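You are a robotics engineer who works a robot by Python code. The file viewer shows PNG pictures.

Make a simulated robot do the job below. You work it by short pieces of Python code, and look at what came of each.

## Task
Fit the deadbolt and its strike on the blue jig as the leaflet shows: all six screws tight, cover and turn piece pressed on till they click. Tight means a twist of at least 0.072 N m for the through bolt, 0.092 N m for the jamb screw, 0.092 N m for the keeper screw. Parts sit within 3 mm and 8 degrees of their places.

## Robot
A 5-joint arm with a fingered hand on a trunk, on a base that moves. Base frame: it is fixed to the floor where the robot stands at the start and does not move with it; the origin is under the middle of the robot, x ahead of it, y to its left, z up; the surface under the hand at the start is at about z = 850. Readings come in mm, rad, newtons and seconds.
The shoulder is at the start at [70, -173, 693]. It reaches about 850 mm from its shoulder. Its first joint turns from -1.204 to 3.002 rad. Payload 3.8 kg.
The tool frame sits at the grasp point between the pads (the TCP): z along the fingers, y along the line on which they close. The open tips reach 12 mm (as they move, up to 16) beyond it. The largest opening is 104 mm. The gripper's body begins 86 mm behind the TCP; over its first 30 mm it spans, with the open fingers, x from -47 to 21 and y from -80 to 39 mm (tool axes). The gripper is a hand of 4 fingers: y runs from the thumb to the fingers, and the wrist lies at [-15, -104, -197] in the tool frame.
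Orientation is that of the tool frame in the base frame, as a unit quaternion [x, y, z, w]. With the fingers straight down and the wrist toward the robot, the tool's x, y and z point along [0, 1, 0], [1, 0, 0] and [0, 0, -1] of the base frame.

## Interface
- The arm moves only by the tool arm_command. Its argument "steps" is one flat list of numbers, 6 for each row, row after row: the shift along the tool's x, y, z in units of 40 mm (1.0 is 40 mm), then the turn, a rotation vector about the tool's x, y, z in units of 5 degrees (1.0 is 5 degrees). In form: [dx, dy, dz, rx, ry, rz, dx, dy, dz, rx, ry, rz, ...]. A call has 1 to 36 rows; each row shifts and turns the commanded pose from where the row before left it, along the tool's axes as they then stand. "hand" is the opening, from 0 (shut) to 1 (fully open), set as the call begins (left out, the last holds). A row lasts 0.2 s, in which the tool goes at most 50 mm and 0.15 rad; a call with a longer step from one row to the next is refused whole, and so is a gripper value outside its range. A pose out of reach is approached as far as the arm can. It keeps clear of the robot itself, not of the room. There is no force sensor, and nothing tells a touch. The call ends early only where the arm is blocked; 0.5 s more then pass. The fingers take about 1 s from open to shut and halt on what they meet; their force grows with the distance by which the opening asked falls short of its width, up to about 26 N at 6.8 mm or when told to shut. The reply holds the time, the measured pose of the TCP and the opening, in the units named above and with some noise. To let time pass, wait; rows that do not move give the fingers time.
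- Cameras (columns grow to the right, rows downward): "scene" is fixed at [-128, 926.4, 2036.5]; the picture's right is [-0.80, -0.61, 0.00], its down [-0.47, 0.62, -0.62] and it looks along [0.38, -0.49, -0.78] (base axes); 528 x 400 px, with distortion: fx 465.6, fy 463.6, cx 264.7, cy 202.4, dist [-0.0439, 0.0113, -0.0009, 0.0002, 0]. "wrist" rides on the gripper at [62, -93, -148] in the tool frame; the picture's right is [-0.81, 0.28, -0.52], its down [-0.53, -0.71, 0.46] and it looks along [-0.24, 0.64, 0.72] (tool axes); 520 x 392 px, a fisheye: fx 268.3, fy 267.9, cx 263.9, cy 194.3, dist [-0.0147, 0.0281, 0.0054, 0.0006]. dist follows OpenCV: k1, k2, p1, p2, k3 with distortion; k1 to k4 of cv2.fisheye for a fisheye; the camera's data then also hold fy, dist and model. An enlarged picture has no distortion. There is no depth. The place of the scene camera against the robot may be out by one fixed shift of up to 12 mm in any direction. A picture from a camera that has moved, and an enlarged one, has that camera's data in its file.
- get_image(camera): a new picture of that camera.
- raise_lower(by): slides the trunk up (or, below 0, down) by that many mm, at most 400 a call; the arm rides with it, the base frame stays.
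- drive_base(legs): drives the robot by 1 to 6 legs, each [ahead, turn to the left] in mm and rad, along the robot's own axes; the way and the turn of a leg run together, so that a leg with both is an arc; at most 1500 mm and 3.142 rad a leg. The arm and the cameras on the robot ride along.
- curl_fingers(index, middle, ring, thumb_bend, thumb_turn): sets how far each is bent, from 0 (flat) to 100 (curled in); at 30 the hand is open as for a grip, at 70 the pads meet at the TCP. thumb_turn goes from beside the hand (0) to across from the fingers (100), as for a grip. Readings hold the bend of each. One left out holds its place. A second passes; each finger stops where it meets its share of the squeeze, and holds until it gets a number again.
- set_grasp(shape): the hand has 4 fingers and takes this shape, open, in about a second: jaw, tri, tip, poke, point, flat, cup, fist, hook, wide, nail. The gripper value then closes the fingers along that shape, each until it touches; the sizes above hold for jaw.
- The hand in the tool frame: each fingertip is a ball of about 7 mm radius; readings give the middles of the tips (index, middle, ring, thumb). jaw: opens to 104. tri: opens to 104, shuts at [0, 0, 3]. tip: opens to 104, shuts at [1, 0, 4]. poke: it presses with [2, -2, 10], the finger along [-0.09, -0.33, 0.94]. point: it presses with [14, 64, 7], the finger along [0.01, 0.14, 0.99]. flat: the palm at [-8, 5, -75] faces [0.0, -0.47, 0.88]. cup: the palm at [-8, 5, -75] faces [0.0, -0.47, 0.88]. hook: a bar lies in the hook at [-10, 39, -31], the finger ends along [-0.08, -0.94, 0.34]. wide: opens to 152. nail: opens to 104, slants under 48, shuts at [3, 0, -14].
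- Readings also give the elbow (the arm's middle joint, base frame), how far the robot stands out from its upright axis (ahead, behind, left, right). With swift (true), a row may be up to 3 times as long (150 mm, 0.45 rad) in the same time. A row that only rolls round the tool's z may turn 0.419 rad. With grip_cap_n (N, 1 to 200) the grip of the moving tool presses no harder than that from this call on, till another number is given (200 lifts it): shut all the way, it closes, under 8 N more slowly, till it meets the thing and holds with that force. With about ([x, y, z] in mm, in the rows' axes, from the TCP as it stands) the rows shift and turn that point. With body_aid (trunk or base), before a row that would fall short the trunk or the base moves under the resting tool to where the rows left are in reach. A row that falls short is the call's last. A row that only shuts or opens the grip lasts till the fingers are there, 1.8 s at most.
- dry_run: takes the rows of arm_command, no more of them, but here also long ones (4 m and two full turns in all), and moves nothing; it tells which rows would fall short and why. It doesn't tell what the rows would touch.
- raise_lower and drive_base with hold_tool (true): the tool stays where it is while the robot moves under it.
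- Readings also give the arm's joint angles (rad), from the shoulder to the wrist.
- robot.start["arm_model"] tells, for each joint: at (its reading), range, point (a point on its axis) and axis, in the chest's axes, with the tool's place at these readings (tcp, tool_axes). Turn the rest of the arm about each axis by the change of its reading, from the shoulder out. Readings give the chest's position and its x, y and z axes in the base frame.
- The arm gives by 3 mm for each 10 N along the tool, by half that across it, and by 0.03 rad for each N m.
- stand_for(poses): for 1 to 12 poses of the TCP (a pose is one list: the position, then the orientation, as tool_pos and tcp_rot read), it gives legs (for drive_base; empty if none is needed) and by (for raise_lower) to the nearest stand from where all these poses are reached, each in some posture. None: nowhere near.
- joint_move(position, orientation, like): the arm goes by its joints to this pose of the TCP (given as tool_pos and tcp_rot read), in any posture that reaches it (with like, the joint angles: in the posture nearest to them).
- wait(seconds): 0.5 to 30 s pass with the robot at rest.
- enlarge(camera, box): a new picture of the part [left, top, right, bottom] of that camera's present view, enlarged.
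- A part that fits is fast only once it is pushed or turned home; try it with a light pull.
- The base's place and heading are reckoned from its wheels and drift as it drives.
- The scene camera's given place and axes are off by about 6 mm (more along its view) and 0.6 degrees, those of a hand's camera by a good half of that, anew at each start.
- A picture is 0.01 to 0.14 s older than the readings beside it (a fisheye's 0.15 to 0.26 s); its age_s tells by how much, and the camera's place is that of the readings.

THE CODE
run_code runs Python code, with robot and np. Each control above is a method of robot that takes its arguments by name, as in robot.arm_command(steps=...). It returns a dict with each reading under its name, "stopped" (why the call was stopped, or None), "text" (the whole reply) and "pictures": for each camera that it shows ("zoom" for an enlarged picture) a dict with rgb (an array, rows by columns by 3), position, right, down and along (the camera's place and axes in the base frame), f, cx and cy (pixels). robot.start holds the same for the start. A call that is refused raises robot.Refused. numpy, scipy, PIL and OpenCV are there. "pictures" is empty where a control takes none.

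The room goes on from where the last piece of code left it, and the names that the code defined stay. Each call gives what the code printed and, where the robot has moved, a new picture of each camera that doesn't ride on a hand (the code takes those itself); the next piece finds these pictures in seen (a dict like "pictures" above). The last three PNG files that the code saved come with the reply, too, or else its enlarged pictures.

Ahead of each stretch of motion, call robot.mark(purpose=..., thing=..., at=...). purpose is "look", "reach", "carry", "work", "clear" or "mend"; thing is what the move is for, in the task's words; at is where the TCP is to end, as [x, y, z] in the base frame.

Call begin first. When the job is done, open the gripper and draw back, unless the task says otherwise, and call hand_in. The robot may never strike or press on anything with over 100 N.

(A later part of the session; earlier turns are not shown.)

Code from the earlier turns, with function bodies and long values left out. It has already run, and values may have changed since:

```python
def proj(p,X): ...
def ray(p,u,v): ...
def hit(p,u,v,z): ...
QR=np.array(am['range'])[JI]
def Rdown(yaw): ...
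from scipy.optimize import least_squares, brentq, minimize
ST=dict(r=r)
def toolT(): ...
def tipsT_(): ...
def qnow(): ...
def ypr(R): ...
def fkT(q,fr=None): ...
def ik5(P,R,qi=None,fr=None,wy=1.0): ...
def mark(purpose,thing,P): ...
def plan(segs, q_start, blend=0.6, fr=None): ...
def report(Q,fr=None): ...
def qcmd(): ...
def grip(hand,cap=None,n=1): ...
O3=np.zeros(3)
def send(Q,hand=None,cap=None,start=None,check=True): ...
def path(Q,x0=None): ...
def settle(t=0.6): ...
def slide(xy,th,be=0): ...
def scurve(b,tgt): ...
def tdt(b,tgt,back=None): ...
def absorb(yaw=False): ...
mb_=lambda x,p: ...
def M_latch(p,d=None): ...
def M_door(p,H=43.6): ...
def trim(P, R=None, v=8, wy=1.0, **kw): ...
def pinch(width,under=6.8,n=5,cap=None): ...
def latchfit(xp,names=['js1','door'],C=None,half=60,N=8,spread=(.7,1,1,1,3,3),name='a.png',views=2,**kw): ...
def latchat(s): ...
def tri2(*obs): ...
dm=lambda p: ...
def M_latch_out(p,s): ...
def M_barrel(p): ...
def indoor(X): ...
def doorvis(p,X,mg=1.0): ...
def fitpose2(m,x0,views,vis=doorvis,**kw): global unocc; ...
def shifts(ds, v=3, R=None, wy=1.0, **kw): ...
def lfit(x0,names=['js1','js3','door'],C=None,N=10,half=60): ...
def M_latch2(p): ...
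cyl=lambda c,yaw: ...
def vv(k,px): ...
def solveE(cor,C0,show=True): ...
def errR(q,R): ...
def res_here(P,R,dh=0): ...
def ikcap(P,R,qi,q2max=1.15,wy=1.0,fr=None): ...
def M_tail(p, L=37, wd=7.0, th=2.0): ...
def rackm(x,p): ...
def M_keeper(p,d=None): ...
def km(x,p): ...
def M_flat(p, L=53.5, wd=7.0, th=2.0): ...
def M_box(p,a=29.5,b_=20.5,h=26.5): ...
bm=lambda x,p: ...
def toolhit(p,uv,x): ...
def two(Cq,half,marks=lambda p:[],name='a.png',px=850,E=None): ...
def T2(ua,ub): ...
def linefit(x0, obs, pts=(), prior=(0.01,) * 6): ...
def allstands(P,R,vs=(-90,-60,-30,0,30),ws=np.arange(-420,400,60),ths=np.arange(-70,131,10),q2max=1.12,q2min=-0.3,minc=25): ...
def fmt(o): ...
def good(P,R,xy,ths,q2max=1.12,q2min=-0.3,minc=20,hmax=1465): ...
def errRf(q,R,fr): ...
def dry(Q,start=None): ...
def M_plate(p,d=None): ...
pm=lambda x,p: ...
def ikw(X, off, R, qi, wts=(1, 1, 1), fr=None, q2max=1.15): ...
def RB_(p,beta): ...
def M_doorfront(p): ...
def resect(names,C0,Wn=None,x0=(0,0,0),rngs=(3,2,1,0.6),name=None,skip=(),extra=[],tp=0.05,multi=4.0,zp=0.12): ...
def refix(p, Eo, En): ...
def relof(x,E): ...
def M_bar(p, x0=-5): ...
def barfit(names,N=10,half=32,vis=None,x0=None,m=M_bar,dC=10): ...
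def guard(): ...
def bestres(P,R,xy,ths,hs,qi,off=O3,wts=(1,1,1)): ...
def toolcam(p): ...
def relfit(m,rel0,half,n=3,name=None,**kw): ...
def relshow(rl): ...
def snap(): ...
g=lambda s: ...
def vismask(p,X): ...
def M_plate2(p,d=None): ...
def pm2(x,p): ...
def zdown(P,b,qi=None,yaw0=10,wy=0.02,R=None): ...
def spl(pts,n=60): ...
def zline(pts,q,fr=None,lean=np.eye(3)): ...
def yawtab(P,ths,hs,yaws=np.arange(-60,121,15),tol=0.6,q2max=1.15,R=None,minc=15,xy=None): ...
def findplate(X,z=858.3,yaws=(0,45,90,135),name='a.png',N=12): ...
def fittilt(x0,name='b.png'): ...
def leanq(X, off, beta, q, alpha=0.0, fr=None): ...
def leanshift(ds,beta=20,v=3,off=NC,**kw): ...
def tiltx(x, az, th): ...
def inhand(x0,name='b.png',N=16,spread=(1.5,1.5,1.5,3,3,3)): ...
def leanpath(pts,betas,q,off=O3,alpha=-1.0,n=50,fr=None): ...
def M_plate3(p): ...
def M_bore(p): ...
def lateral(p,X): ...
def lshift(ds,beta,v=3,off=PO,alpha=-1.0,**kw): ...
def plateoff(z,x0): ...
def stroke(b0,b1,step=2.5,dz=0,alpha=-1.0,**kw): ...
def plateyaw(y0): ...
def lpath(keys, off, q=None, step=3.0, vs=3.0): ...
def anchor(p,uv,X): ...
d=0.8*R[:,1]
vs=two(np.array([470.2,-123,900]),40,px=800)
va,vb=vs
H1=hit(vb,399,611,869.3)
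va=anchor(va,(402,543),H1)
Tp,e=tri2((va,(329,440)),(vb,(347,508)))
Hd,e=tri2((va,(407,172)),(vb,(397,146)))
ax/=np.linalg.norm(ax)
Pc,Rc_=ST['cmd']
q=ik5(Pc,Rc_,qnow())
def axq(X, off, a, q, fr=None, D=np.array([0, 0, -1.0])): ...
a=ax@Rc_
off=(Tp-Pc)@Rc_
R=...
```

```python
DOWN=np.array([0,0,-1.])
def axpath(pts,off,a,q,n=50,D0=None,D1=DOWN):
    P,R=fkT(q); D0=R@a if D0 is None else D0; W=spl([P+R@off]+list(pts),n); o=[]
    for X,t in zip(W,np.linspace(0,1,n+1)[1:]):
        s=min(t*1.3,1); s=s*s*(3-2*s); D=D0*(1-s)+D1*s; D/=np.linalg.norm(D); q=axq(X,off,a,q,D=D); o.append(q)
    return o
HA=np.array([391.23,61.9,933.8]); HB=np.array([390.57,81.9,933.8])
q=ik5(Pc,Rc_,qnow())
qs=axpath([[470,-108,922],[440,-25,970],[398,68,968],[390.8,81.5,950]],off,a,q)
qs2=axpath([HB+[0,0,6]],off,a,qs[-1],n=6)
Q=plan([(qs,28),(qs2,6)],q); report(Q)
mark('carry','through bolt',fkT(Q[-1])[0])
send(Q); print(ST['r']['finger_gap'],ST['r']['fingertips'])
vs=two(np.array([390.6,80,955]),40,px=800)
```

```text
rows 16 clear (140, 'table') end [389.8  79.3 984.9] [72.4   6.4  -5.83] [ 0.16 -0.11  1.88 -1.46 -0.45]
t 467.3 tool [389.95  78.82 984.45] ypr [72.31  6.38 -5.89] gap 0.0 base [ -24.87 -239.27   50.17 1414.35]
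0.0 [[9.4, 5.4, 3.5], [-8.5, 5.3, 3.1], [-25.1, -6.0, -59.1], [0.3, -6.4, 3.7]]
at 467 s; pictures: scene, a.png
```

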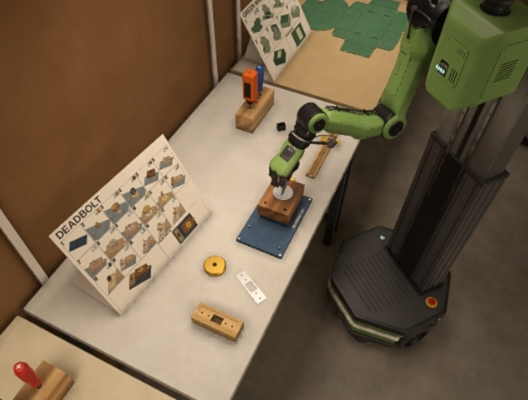

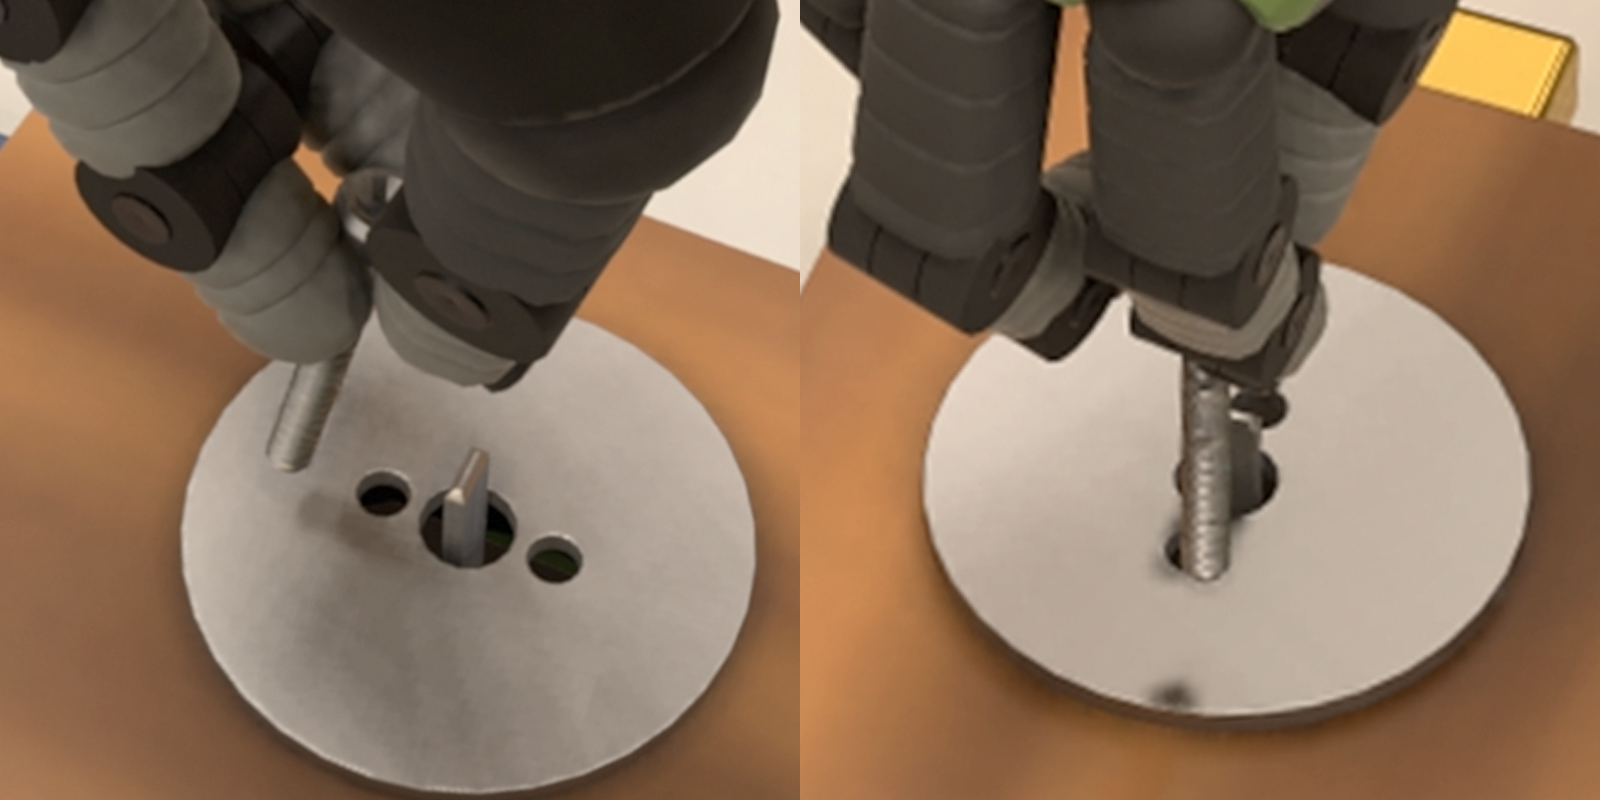

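```python
def axis2(va,a0,a1,vb,b0,b1):
    T_,e=tri2((va,a0),(vb,b0)); n1=np.cross(ray(va,*a0),ray(va,*a1)); n2=np.cross(ray(vb,*b0),ray(vb,*b1)); d=np.cross(n1,n2); d/=np.linalg.norm(d); d*=-np.sign(d[2])
    print('tip',T_.round(2),np.round(e,2),'dir',d.round(3)); return T_,d
va,vb=vs; print(proj(vb,np.array([HA,HB])),proj(va,np.array([HA,HB])))
va=anchor(va,(383,492),HB); print(proj(va,HA))
Tp,ax=axis2(va,(287,457),(368,197),vb,(405,566),(405,380))
Pc,Rc_=ST['cmd']; print(ax@Rc_,(Tp-Pc)@Rc_,(Tp-45*ax-Pc)@Rc_, proj(va,Tp-45*ax))
```

```text
[[457.718 407.055]
 [393.002 549.223]] [[554.65  569.71 ]
 [383.69  502.798]]
[[553.908 558.675]]
tip [385.67  90.41 942.38] [0.39 0.39] dir [-0.074  0.19  -0.979]
[0.26 0.22 0.94] [12.966 11.989 40.397] [ 1.271  2.104 -1.917] [[371.295 190.897]]
at 467 s; pictures: none, as the robot has not moved
```

```python
a=ax@Rc_; off=(Tp-Pc)@Rc_; q=ik5(Pc,Rc_,qnow())
qs=axpath([HB+[-2,4,7.5],HB+[0,0,4]],off,a,q,n=20); Q=plan([(qs,16)],q); report(Q)
send(Q); print(ST['r']['finger_gap'],ST['r']['fingertips'])
vs=two(np.array([390.6,80,950]),32,px=800)
```

```text
rows 10 clear (171, 'leaflet2') end [392.4  79.6 981.8] [ 95.    15.93 -11.24] [ 0.23 -0.13  1.8  -1.57 -0.87]
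t 469.7 tool [392.77  80.71 981.65] ypr [ 94.98  15.99 -11.39] gap 0.0 base [ -24.65 -239.21   50.17 1414.35]
0.0 [[9.4, 5.4, 3.5], [-8.5, 5.3, 3.1], [-25.1, -6.0, -59.1], [0.3, -6.4, 3.7]]
at 470 s; pictures: scene, a.png
```

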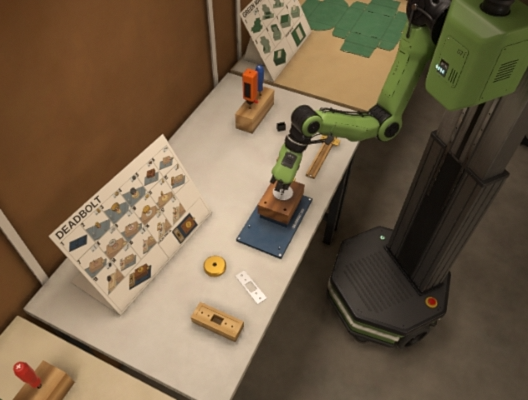

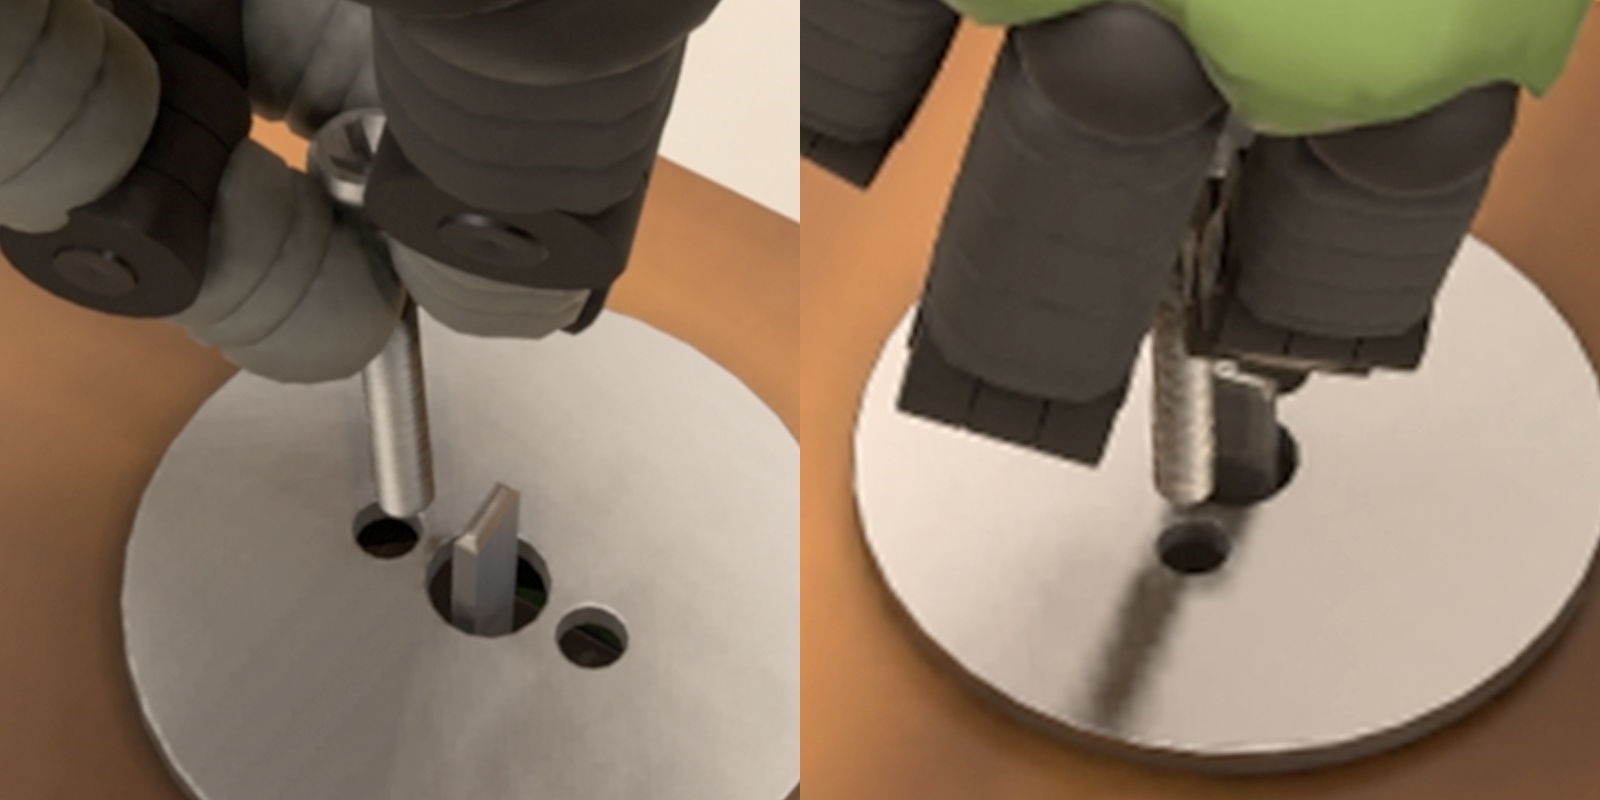

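```python
va,vb=vs; print(proj(vb,np.array([HA,HB])),proj(va,np.array([HA,HB])))
va=anchor(va,(387,529),HB); print(proj(va,HA))
Tp,ax=axis2(va,(407,497),(360,145),vb,(384,488),(383,300))
Pc,Rc_=ST['cmd']; print(ax@Rc_,(Tp-Pc)@Rc_,(Tp-45*ax-Pc)@Rc_, proj(va,Tp-45*ax), Tp-HB, Tp-45*ax-HB)
```

```text
[[472.469 368.355]
 [391.356 546.543]] [[584.169 605.688]
 [380.867 496.551]]
[[590.589 639.087]]
tip [391.64  80.48 938.96] [0.13 0.13] dir [ 0.026 -0.074 -0.997]
[0.243 0.146 0.959] [11.798 10.289 39.881] [ 0.882  3.732 -3.279] [[361.06  142.198]] [ 1.071 -1.422  5.162] [-0.096  1.897 50.025]
at 470 s; pictures: none, as the robot has not moved
```

```python
a=ax@Rc_; off=(Tp-Pc)@Rc_; q=ik5(Pc,Rc_,qnow())
qs=axpath([HB+[0,0,2.2]],off,a,q,n=10); Q=plan([(qs,10)],q); report(Q)
send(Q); print(ST['r']['finger_gap'],ST['r']['fingertips'])
vs=two(np.array([390.6,80,950]),32,px=800)
```

```text
rows 6 clear (174, 'table') end [391.9  77.7 978.6] [86.47 13.36 -9.19] [ 0.19 -0.13  1.84 -1.49 -0.72]
t 471.4 tool [391.3   78.96 978.45] ypr [86.63 13.43 -9.38] gap 0.0 base [ -24.85 -239.17   50.17 1414.35]
0.0 [[9.4, 5.4, 3.5], [-8.5, 5.3, 3.1], [-25.1, -6.0, -59.1], [0.3, -6.4, 3.7]]
at 471 s; pictures: scene, a.png
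```

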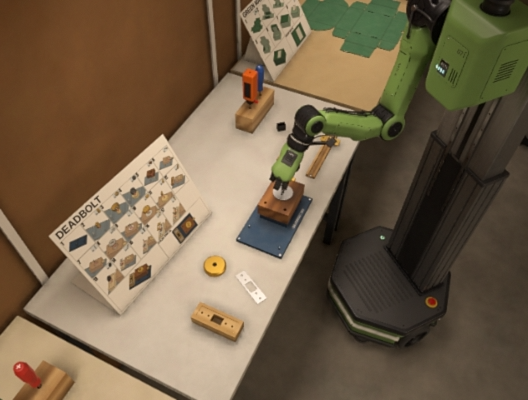

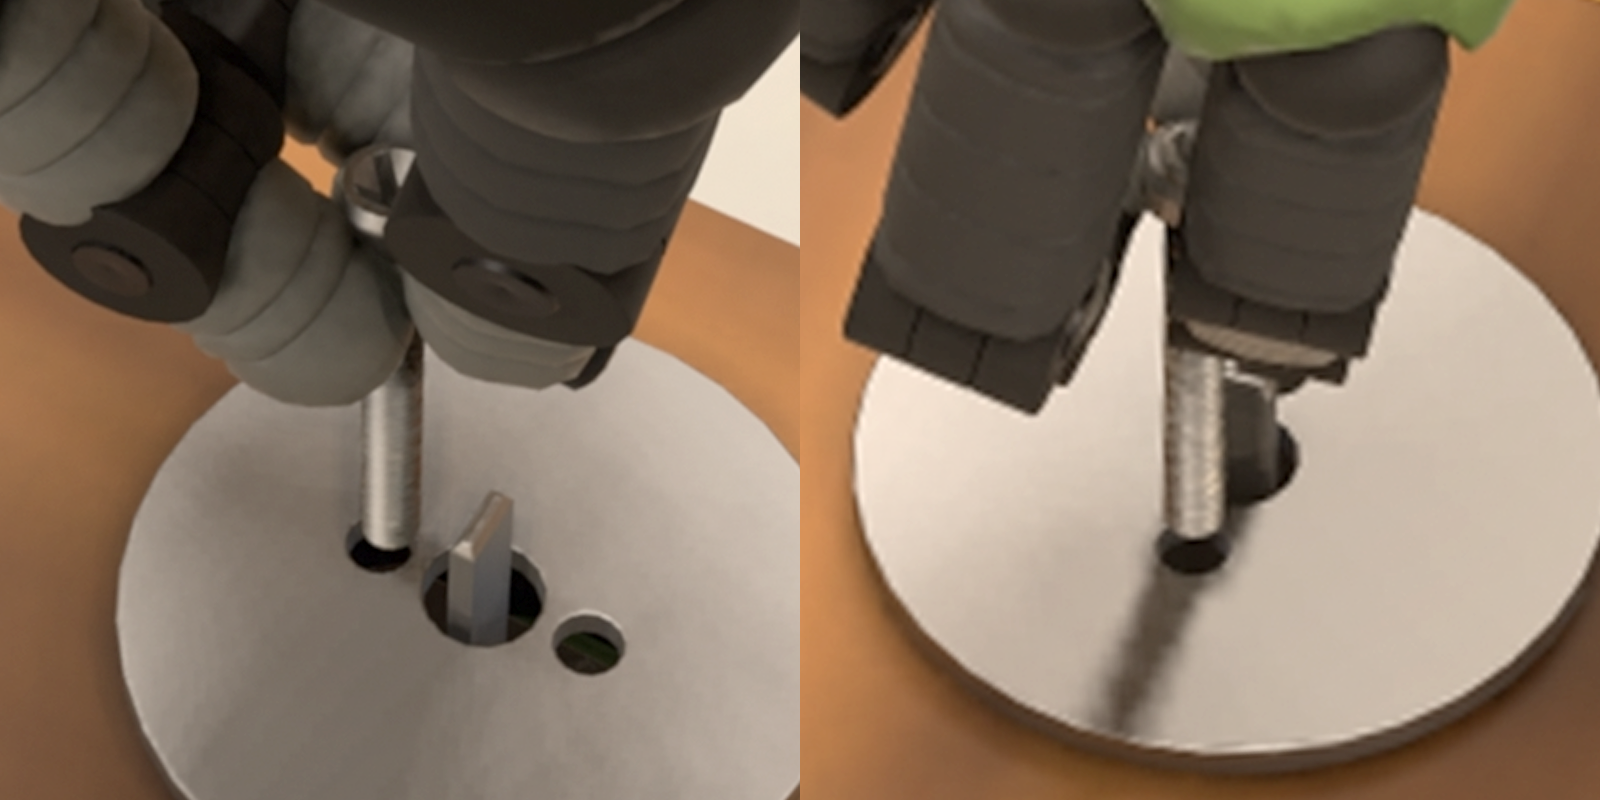

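```python
def latoff(va,da,vb,db,X):
    # lateral picture offsets (px, part minus target) -> horizontal offset
    A=np.array([va['right'][:2],vb['right'][:2]]); s=[np.linalg.norm(X-p['position'])/p['f'] for p in (va,vb)]
    return np.linalg.solve(A,[da*s[0],db*s[1]])
va,vb=vs
o=latoff(va,391-379,vb,396-393,HB); print(o)
shifts([[-o[0],-o[1],-0.6]],v=3); 
vs=two(np.array([390.6,81,940]),18,px=800)
```

```text
[ 0.166 -1.102]
t 471.8 tool [393.03  77.4  977.65] ypr [86.63 13.43 -9.38] gap 0.0 base [ -24.85 -239.17   50.17 1414.35]
at 472 s; pictures: scene, a.png
```

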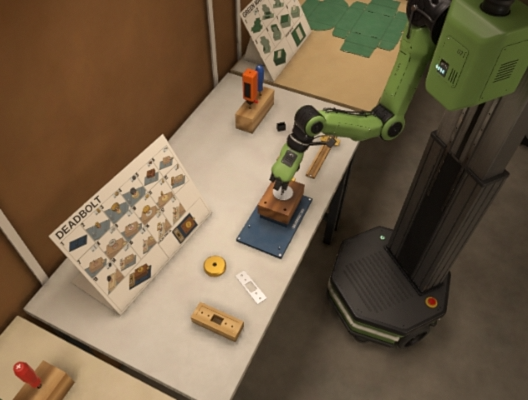

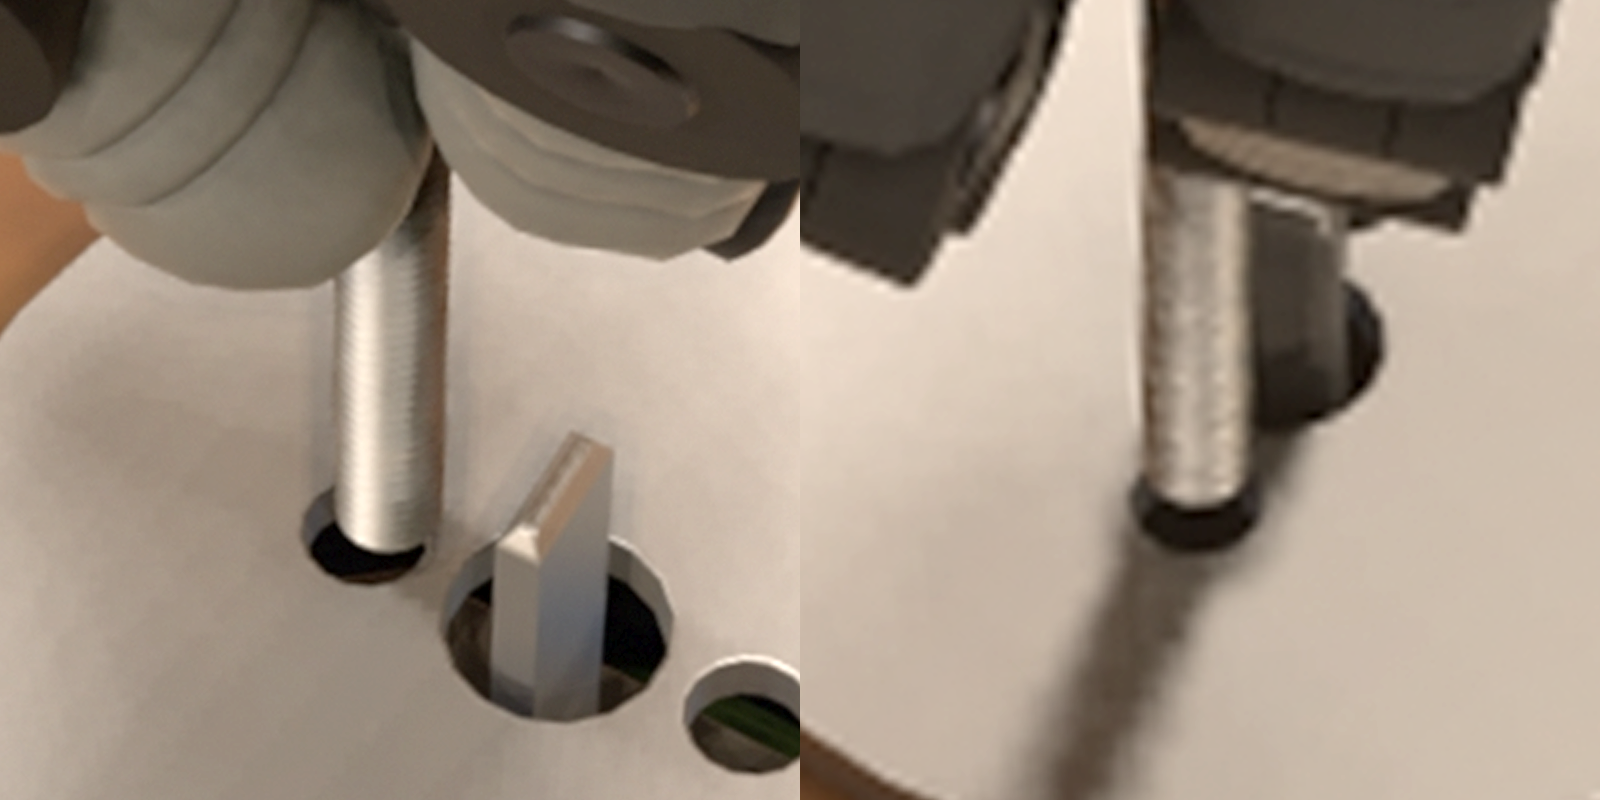

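```python
vs=two(np.array([390.6,81,940]),18,px=800)
```

```text
at 472 s; pictures: a.png
```

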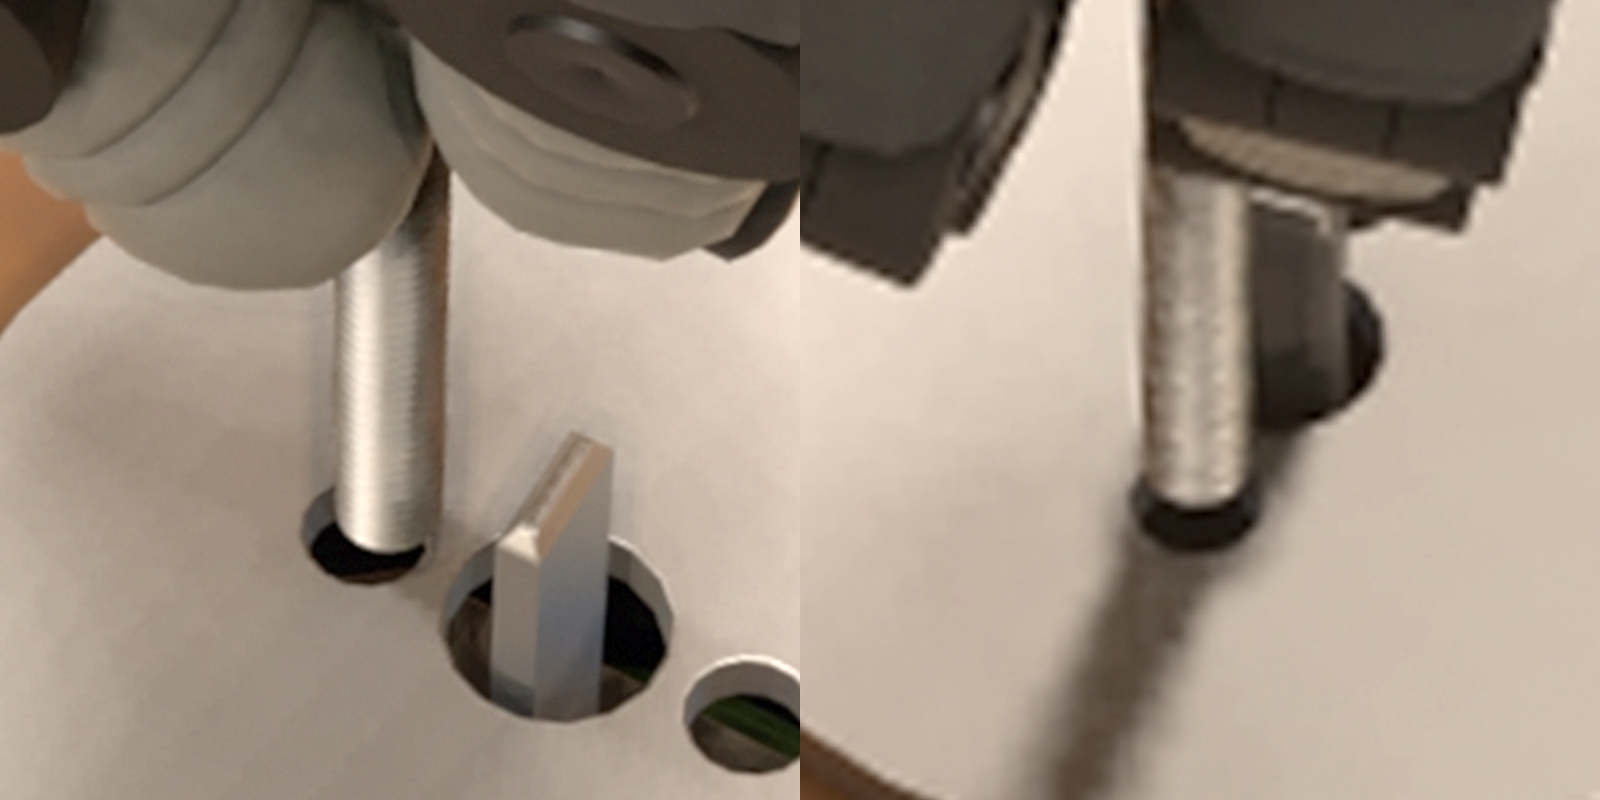

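```python
shifts([[-0.1,1.0,-0.3],[0,0,0.001]],v=3); settle(0.5)
vs=two(np.array([390.6,81,940]),18,px=800)
```

```text
t 472.3 tool [391.91  80.47 977.35] ypr [86.75 13.44 -9.37] gap 0.0 base [ -24.85 -239.17   50.17 1414.35]
at 473 s; pictures: scene, a.png
```

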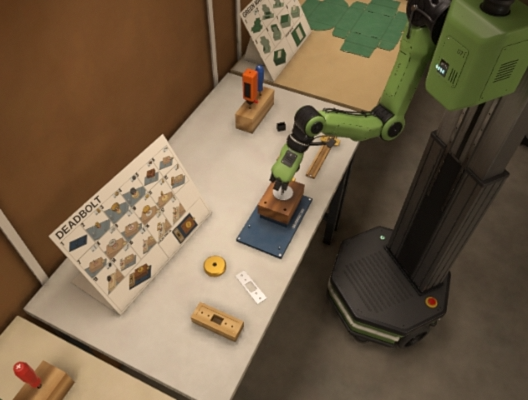

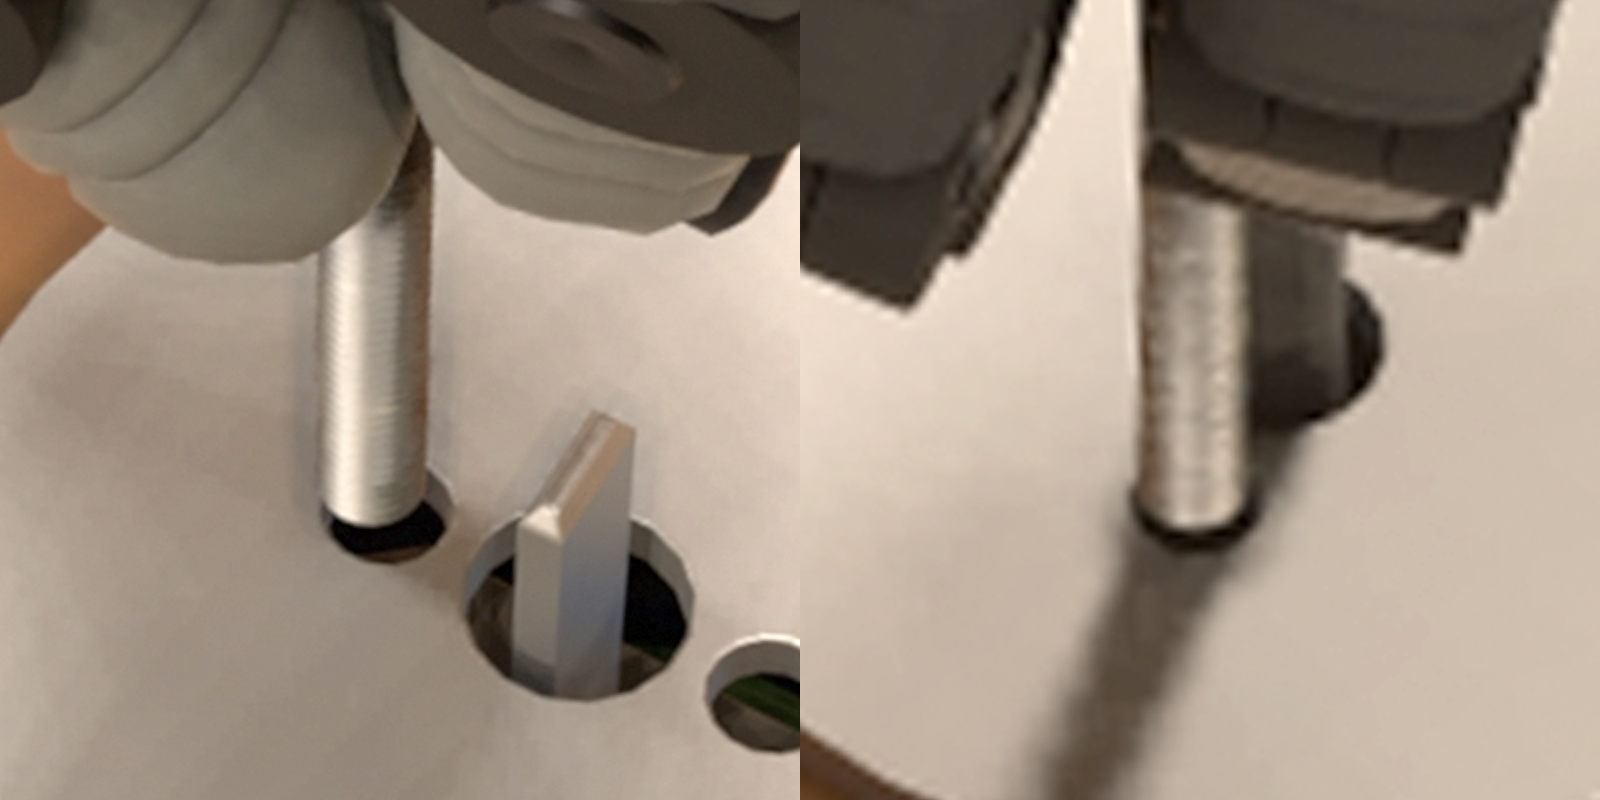

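```python
def axshift(ds,v=3,**kw):
    Pc,Rc_=ST['cmd']; q=ik5(Pc,Rc_,qnow()); X=Pc+Rc_@off; D=Rc_@a; Q=[]
    for d in ds:
        d=np.asarray(d,float); n=max(int(np.ceil(np.linalg.norm(d)/v)),1)
        for i in range(n): X=X+d/n; q=axq(X,off,a,q,D=D); Q.append(q)
    return send(np.array(Q),**kw)
axshift([[0,-0.8,0],[0,0,-1.2],[0,0,-1.5],[0,0,-3]],v=3); settle(0.5)
vs=two(np.array([390.6,80,950]),32,px=800)
```

```text
t 474.0 tool [390.7   78.47 971.55] ypr [86.28 13.19 -9.28] gap 0.0 base [ -24.85 -239.17   50.17 1414.35]
at 475 s; pictures: scene, a.png
```

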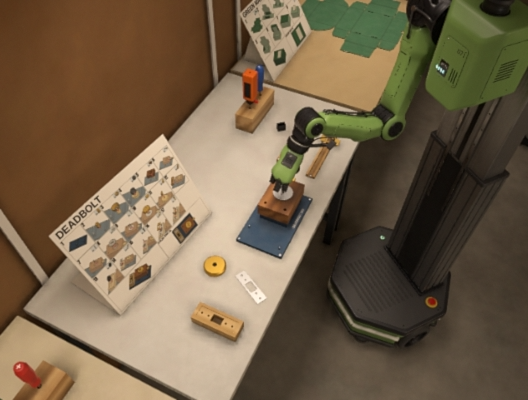

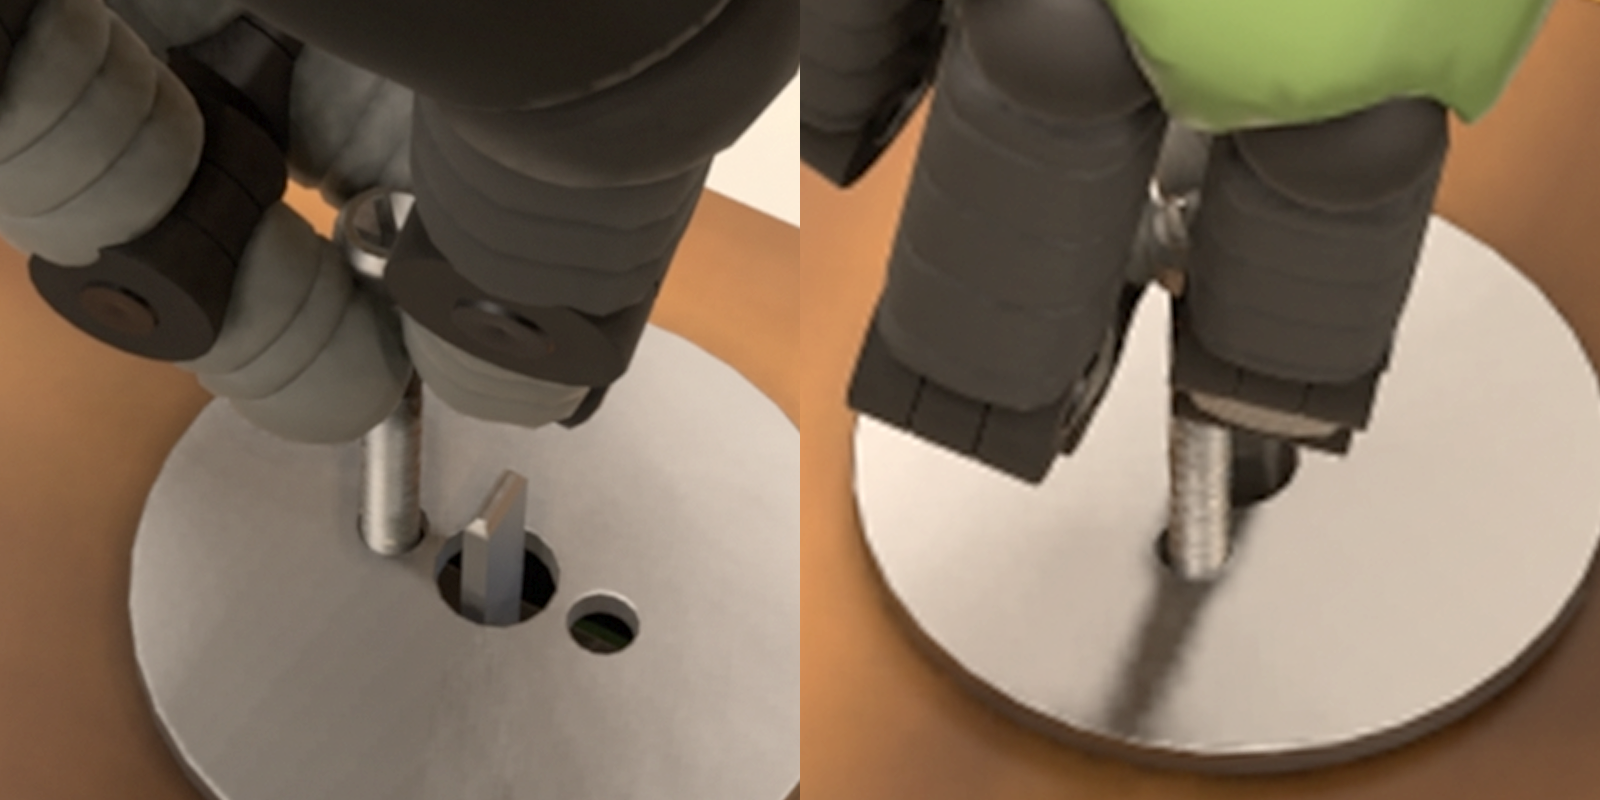

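```python
axshift([[0.9,0,-5],[0,0,-10.5]],v=3.6); settle(0.5)
vs=two(np.array([390.6,80,945]),25,px=800)
```

```text
t 475.8 tool [391.68  79.3  956.05] ypr [85.93 12.93 -9.41] gap 0.0 base [ -24.73 -239.09   50.17 1414.35]
at 476 s; pictures: scene, a.png
```

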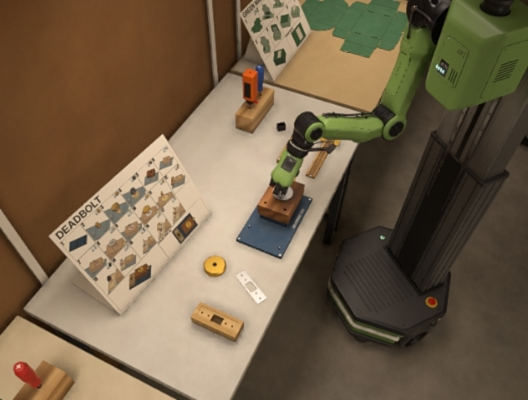

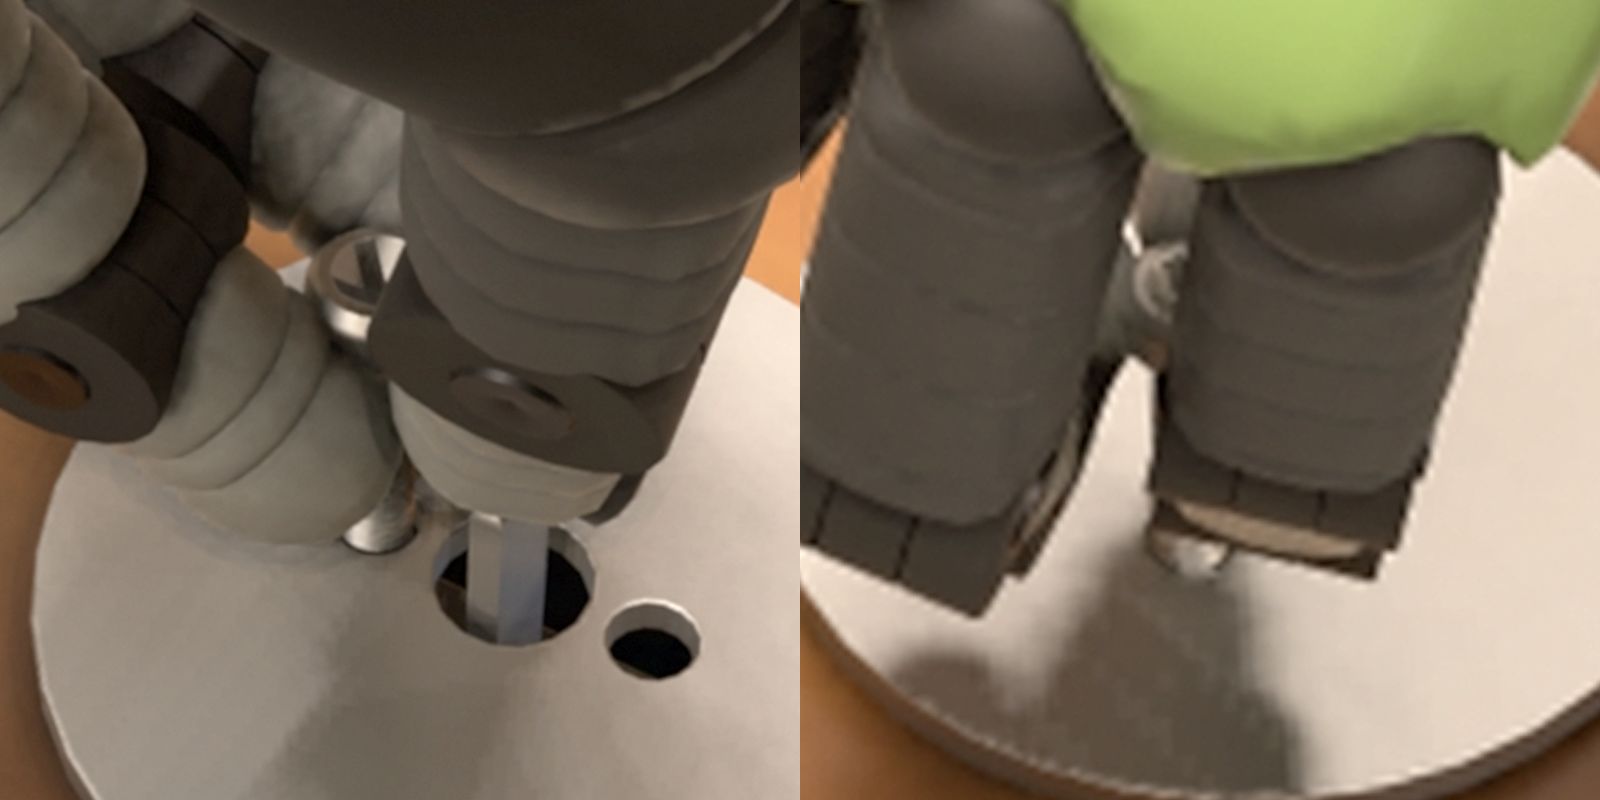

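```python
axshift([[0,-0.9,0],[0,0,-1.2],[0,0,-1.3]],v=3); settle(0.5)
mark('clear','through bolt',ST['cmd'][0]+[0,0,25])
grip(10/104,cap=200)
axshift([[0,0,3],[0,0,22]],v=11,hand=14/104); settle(0.5)
vs=two(np.array([390.6,78,942]),25,px=800)
```

```text
t 477.2 tool [390.93  78.12 953.15] ypr [85.82 13.14 -9.45] gap 0.0 base [ -24.97 -239.25   50.17 1414.35]
t 478.8 tool [390.62  78.08 952.85] ypr [85.82 13.14 -9.45] gap 10.0 base [ -24.95 -239.15   50.17 1414.35]
[[9.0, 12.7, 5.2], [-7.9, 13.1, 4.3], [-25.2, -7.1, -55.2], [-0.3, -13.1, 2.5]] [64.0, 66.0, 95.0, 66.0, 100.0]
t 479.8 tool [391.99  78.83 977.95] ypr [86.39 13.22 -9.16] gap 14.5 base [ -24.83 -239.07   50.17 1414.35]
at 480 s; pictures: scene, a.png
```

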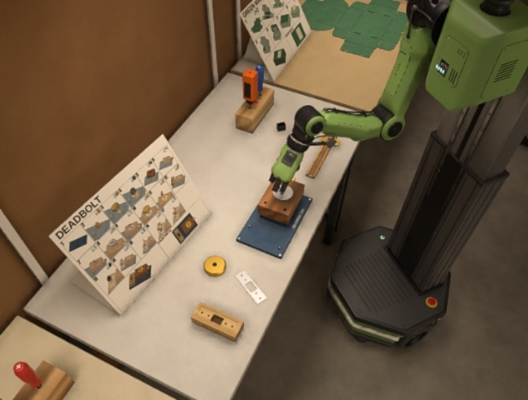

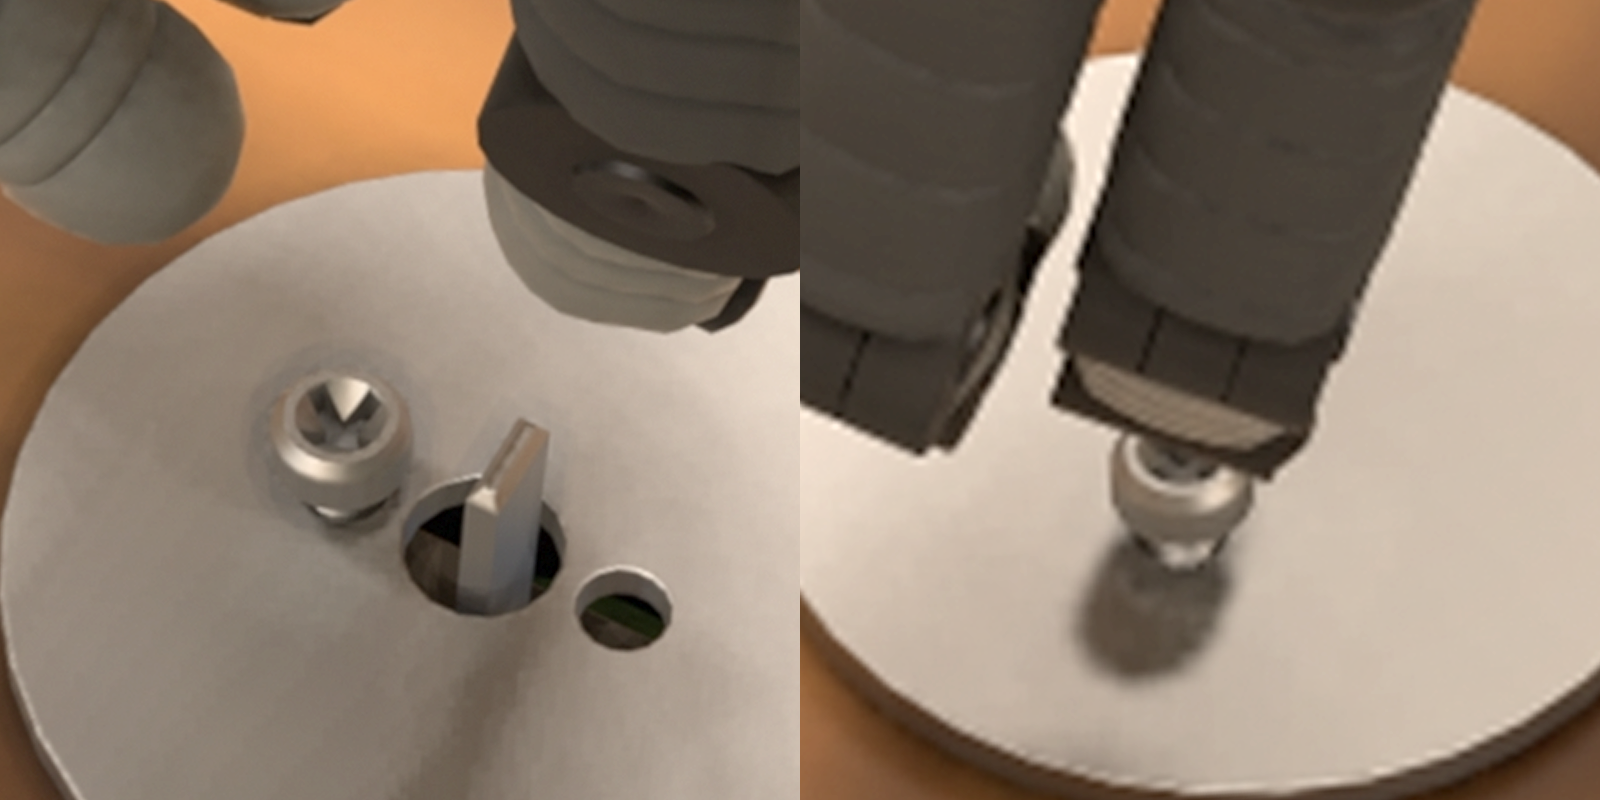

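```python
va,vb=vs; va=anchor(va,(623,607),HA); X,e=tri2((va,(343,414)),(vb,(382,455))); print('head top B',X.round(2),e)
def gopath(pts,lean1,q,off=O3,n=60,hold=0.75):
    # spline of tool point; lean (beta,alpha) blends from the present one to lean1
    P,R=fkT(q); dz=R.T@DOWN; b0=np.degrees(np.arcsin(-dz[0])); a0=np.degrees(np.arctan2(dz[1],dz[2]))
    q_,y=leanq(P+R@off,off,b0,q,alpha=a0); 
    if abs(q_-q).max()>0.02: a0=-a0; q_,y=leanq(P+R@off,off,b0,q,alpha=a0)
    if abs(q_-q).max()>0.02: print('lean mismatch',abs(q_-q).max())
    W=spl([P+R@off]+list(pts),n); o=[]
    for X,t in zip(W,np.linspace(0,1,n+1)[1:]):
        s=min(t/hold,1); s=s*s*(3-2*s); q,y=leanq(X,off,b0+(lean1[0]-b0)*s,q,alpha=a0+(lean1[1]-a0)*s); o.append(q)
    print('from lean',round(b0,1),round(a0,1),'yaw ->',round(y,1)); return o
q=qcmd(); G=np.array([468.6,-152.7,899.8])
qs=gopath([[405,40,985],[450,-100,965],G+[0,0,22]],(0,-3),q); qs2=gopath([G],(0,-3),qs[-1],n=8)
Q=plan([(qs,38),(qs2,9)],q); report(Q); path(Q)
```

```text
head top B [390.35  82.01 941.33] [np.float64(0.1564942935898114), np.float64(0.15649429359014141)]
from lean -13.9 8.6 yaw -> 23.8
from lean -0.0 -3.0 yaw -> 25.8
rows 16 clear (97, 'table') end [ 468.6 -152.7  899.8] [25.77  2.7   1.3 ] [-0.36  0.48  1.96 -1.    0.74]
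[[ 394.8   70.7  979.9   84.5   12.9   -9.5   -0.1]
 [ 399.6   56.5  982.3   80.3   11.7  -10.    -0.1]
 [ 404.8   40.6  984.7   74.6    9.9  -10.1   -0. ]
 [ 409.9   25.1  986.4   68.3    8.    -9.8   -0. ]
 [ 414.6   10.4  987.4   62.1    6.2   -8.9    0. ]
 [ 419.2   -4.3  987.7   56.     4.7   -7.7    0.1]
 [ 424.1  -19.6  987.1   49.9    3.4   -6.1    0.1]
 [ 429.4  -36.2  985.4   43.8    2.6   -4.1    0.2]
 [ 435.6  -55.6  981.6   37.8    2.3   -1.9    0.2]
 [ 443.8  -80.5  973.2   31.9    2.4    0.2    0.3]
 [ 453.4 -109.3  957.6   27.4    2.6    1.2    0.4]
 [ 461.9 -133.7  939.    25.1    2.7    1.3    0.5]
 [ 467.  -148.1  925.3   24.2    2.7    1.2    0.5]
 [ 468.6 -152.7  916.    24.4    2.7    1.2    0.5]
 [ 468.6 -152.7  907.3   25.2    2.7    1.3    0.5]
 [ 468.6 -152.7  899.8   25.8    2.7    1.3    0.5]]
at 480 s; pictures: scene
```

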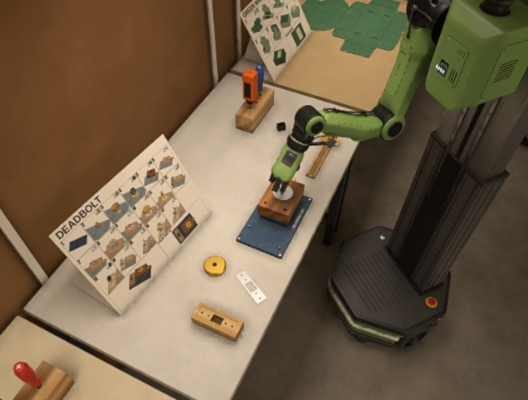

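```python
mark('reach','through bolt',G)
send(Q); settle(0.5); print(ST['r']['fingertips'])
tp=tipsT_()-[0.8,1.5,1.3]
vs=two(np.array([470.2,-151,890]),30,marks=lambda p:[tp[[0,1,3]]],px=800)
```

```text
t 484.0 tool [ 467.45 -151.82  901.15] ypr [25.77  2.54  1.22] gap 14.5 base [ -24.77 -239.29   50.17 1414.35]
[[7.9, 14.1, 3.8], [-9.3, 14.5, 3.9], [-25.2, -7.1, -55.2], [0.2, -15.4, 2.6]]
at 484 s; pictures: scene, a.png
```

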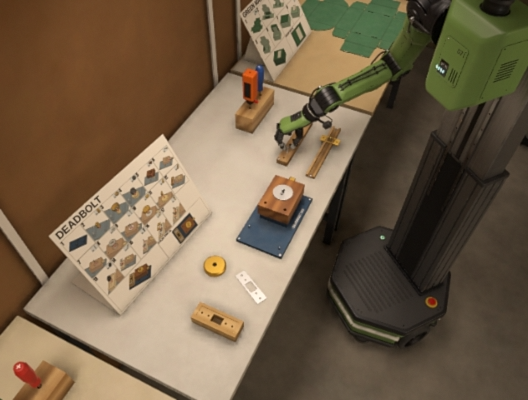

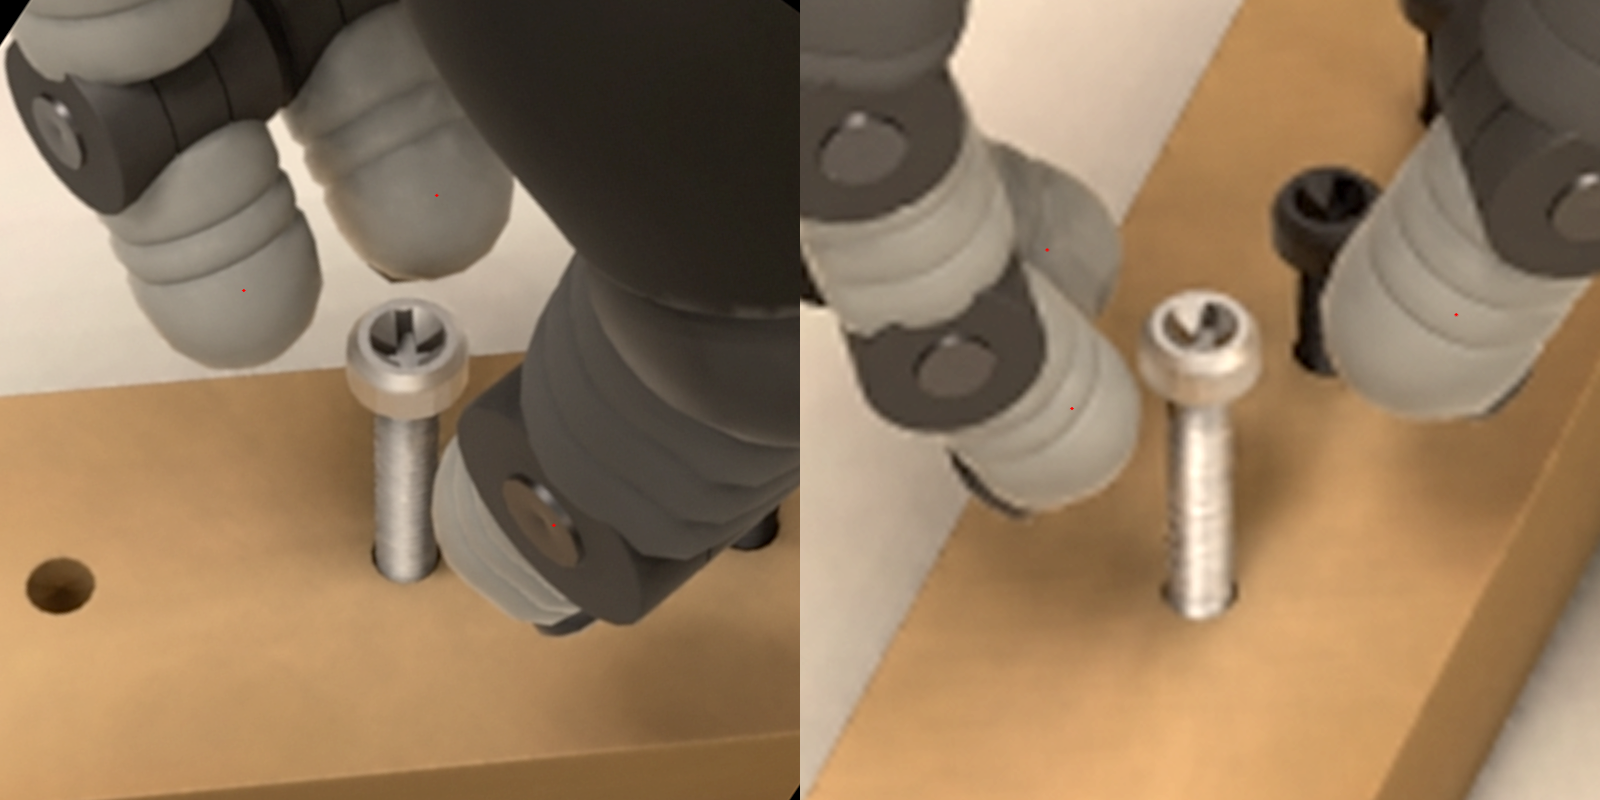

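```python
va,vb=vs
def tipsrel(vs,ha,hb,ztop,obs):
    va,vb=vs; HT=hit(vb,*hb,ztop); va=anchor(va,ha,HT); R=toolT()[1]; Hd=HT-[0,0,3.2]; print('head',HT.round(2)); o=[]
    Rh=Rdown(ypr(R)[0])
    for nm,(a_,b_) in zip(('index','middle','thumb'),obs):
        X,e=tri2((va,a_),(vb,b_)); o.append((X-Hd)@Rh); print(nm,X.round(2),np.round(e[0],2),o[-1].round(1))
    return np.array(o),Rh
o,Rh=tipsrel(vs,(407,335),(400,320),898.6,[((227,276),(247,418)),((420,188),(228,247)),((543,512),(618,325))])
```

```text
head [ 470.06 -150.74  898.6 ]
index [ 477.61 -138.11  897.61] 0.24 [ 8.1 12.3 -2.2]
middle [ 484.73 -153.48  898.34] 0.3 [-8.8 12.  -2.9]
thumb [ 455.58 -158.73  895.7 ] 0.07 [ -0.9 -16.5  -0.3]
at 484 s; pictures: none, as the robot has not moved
```

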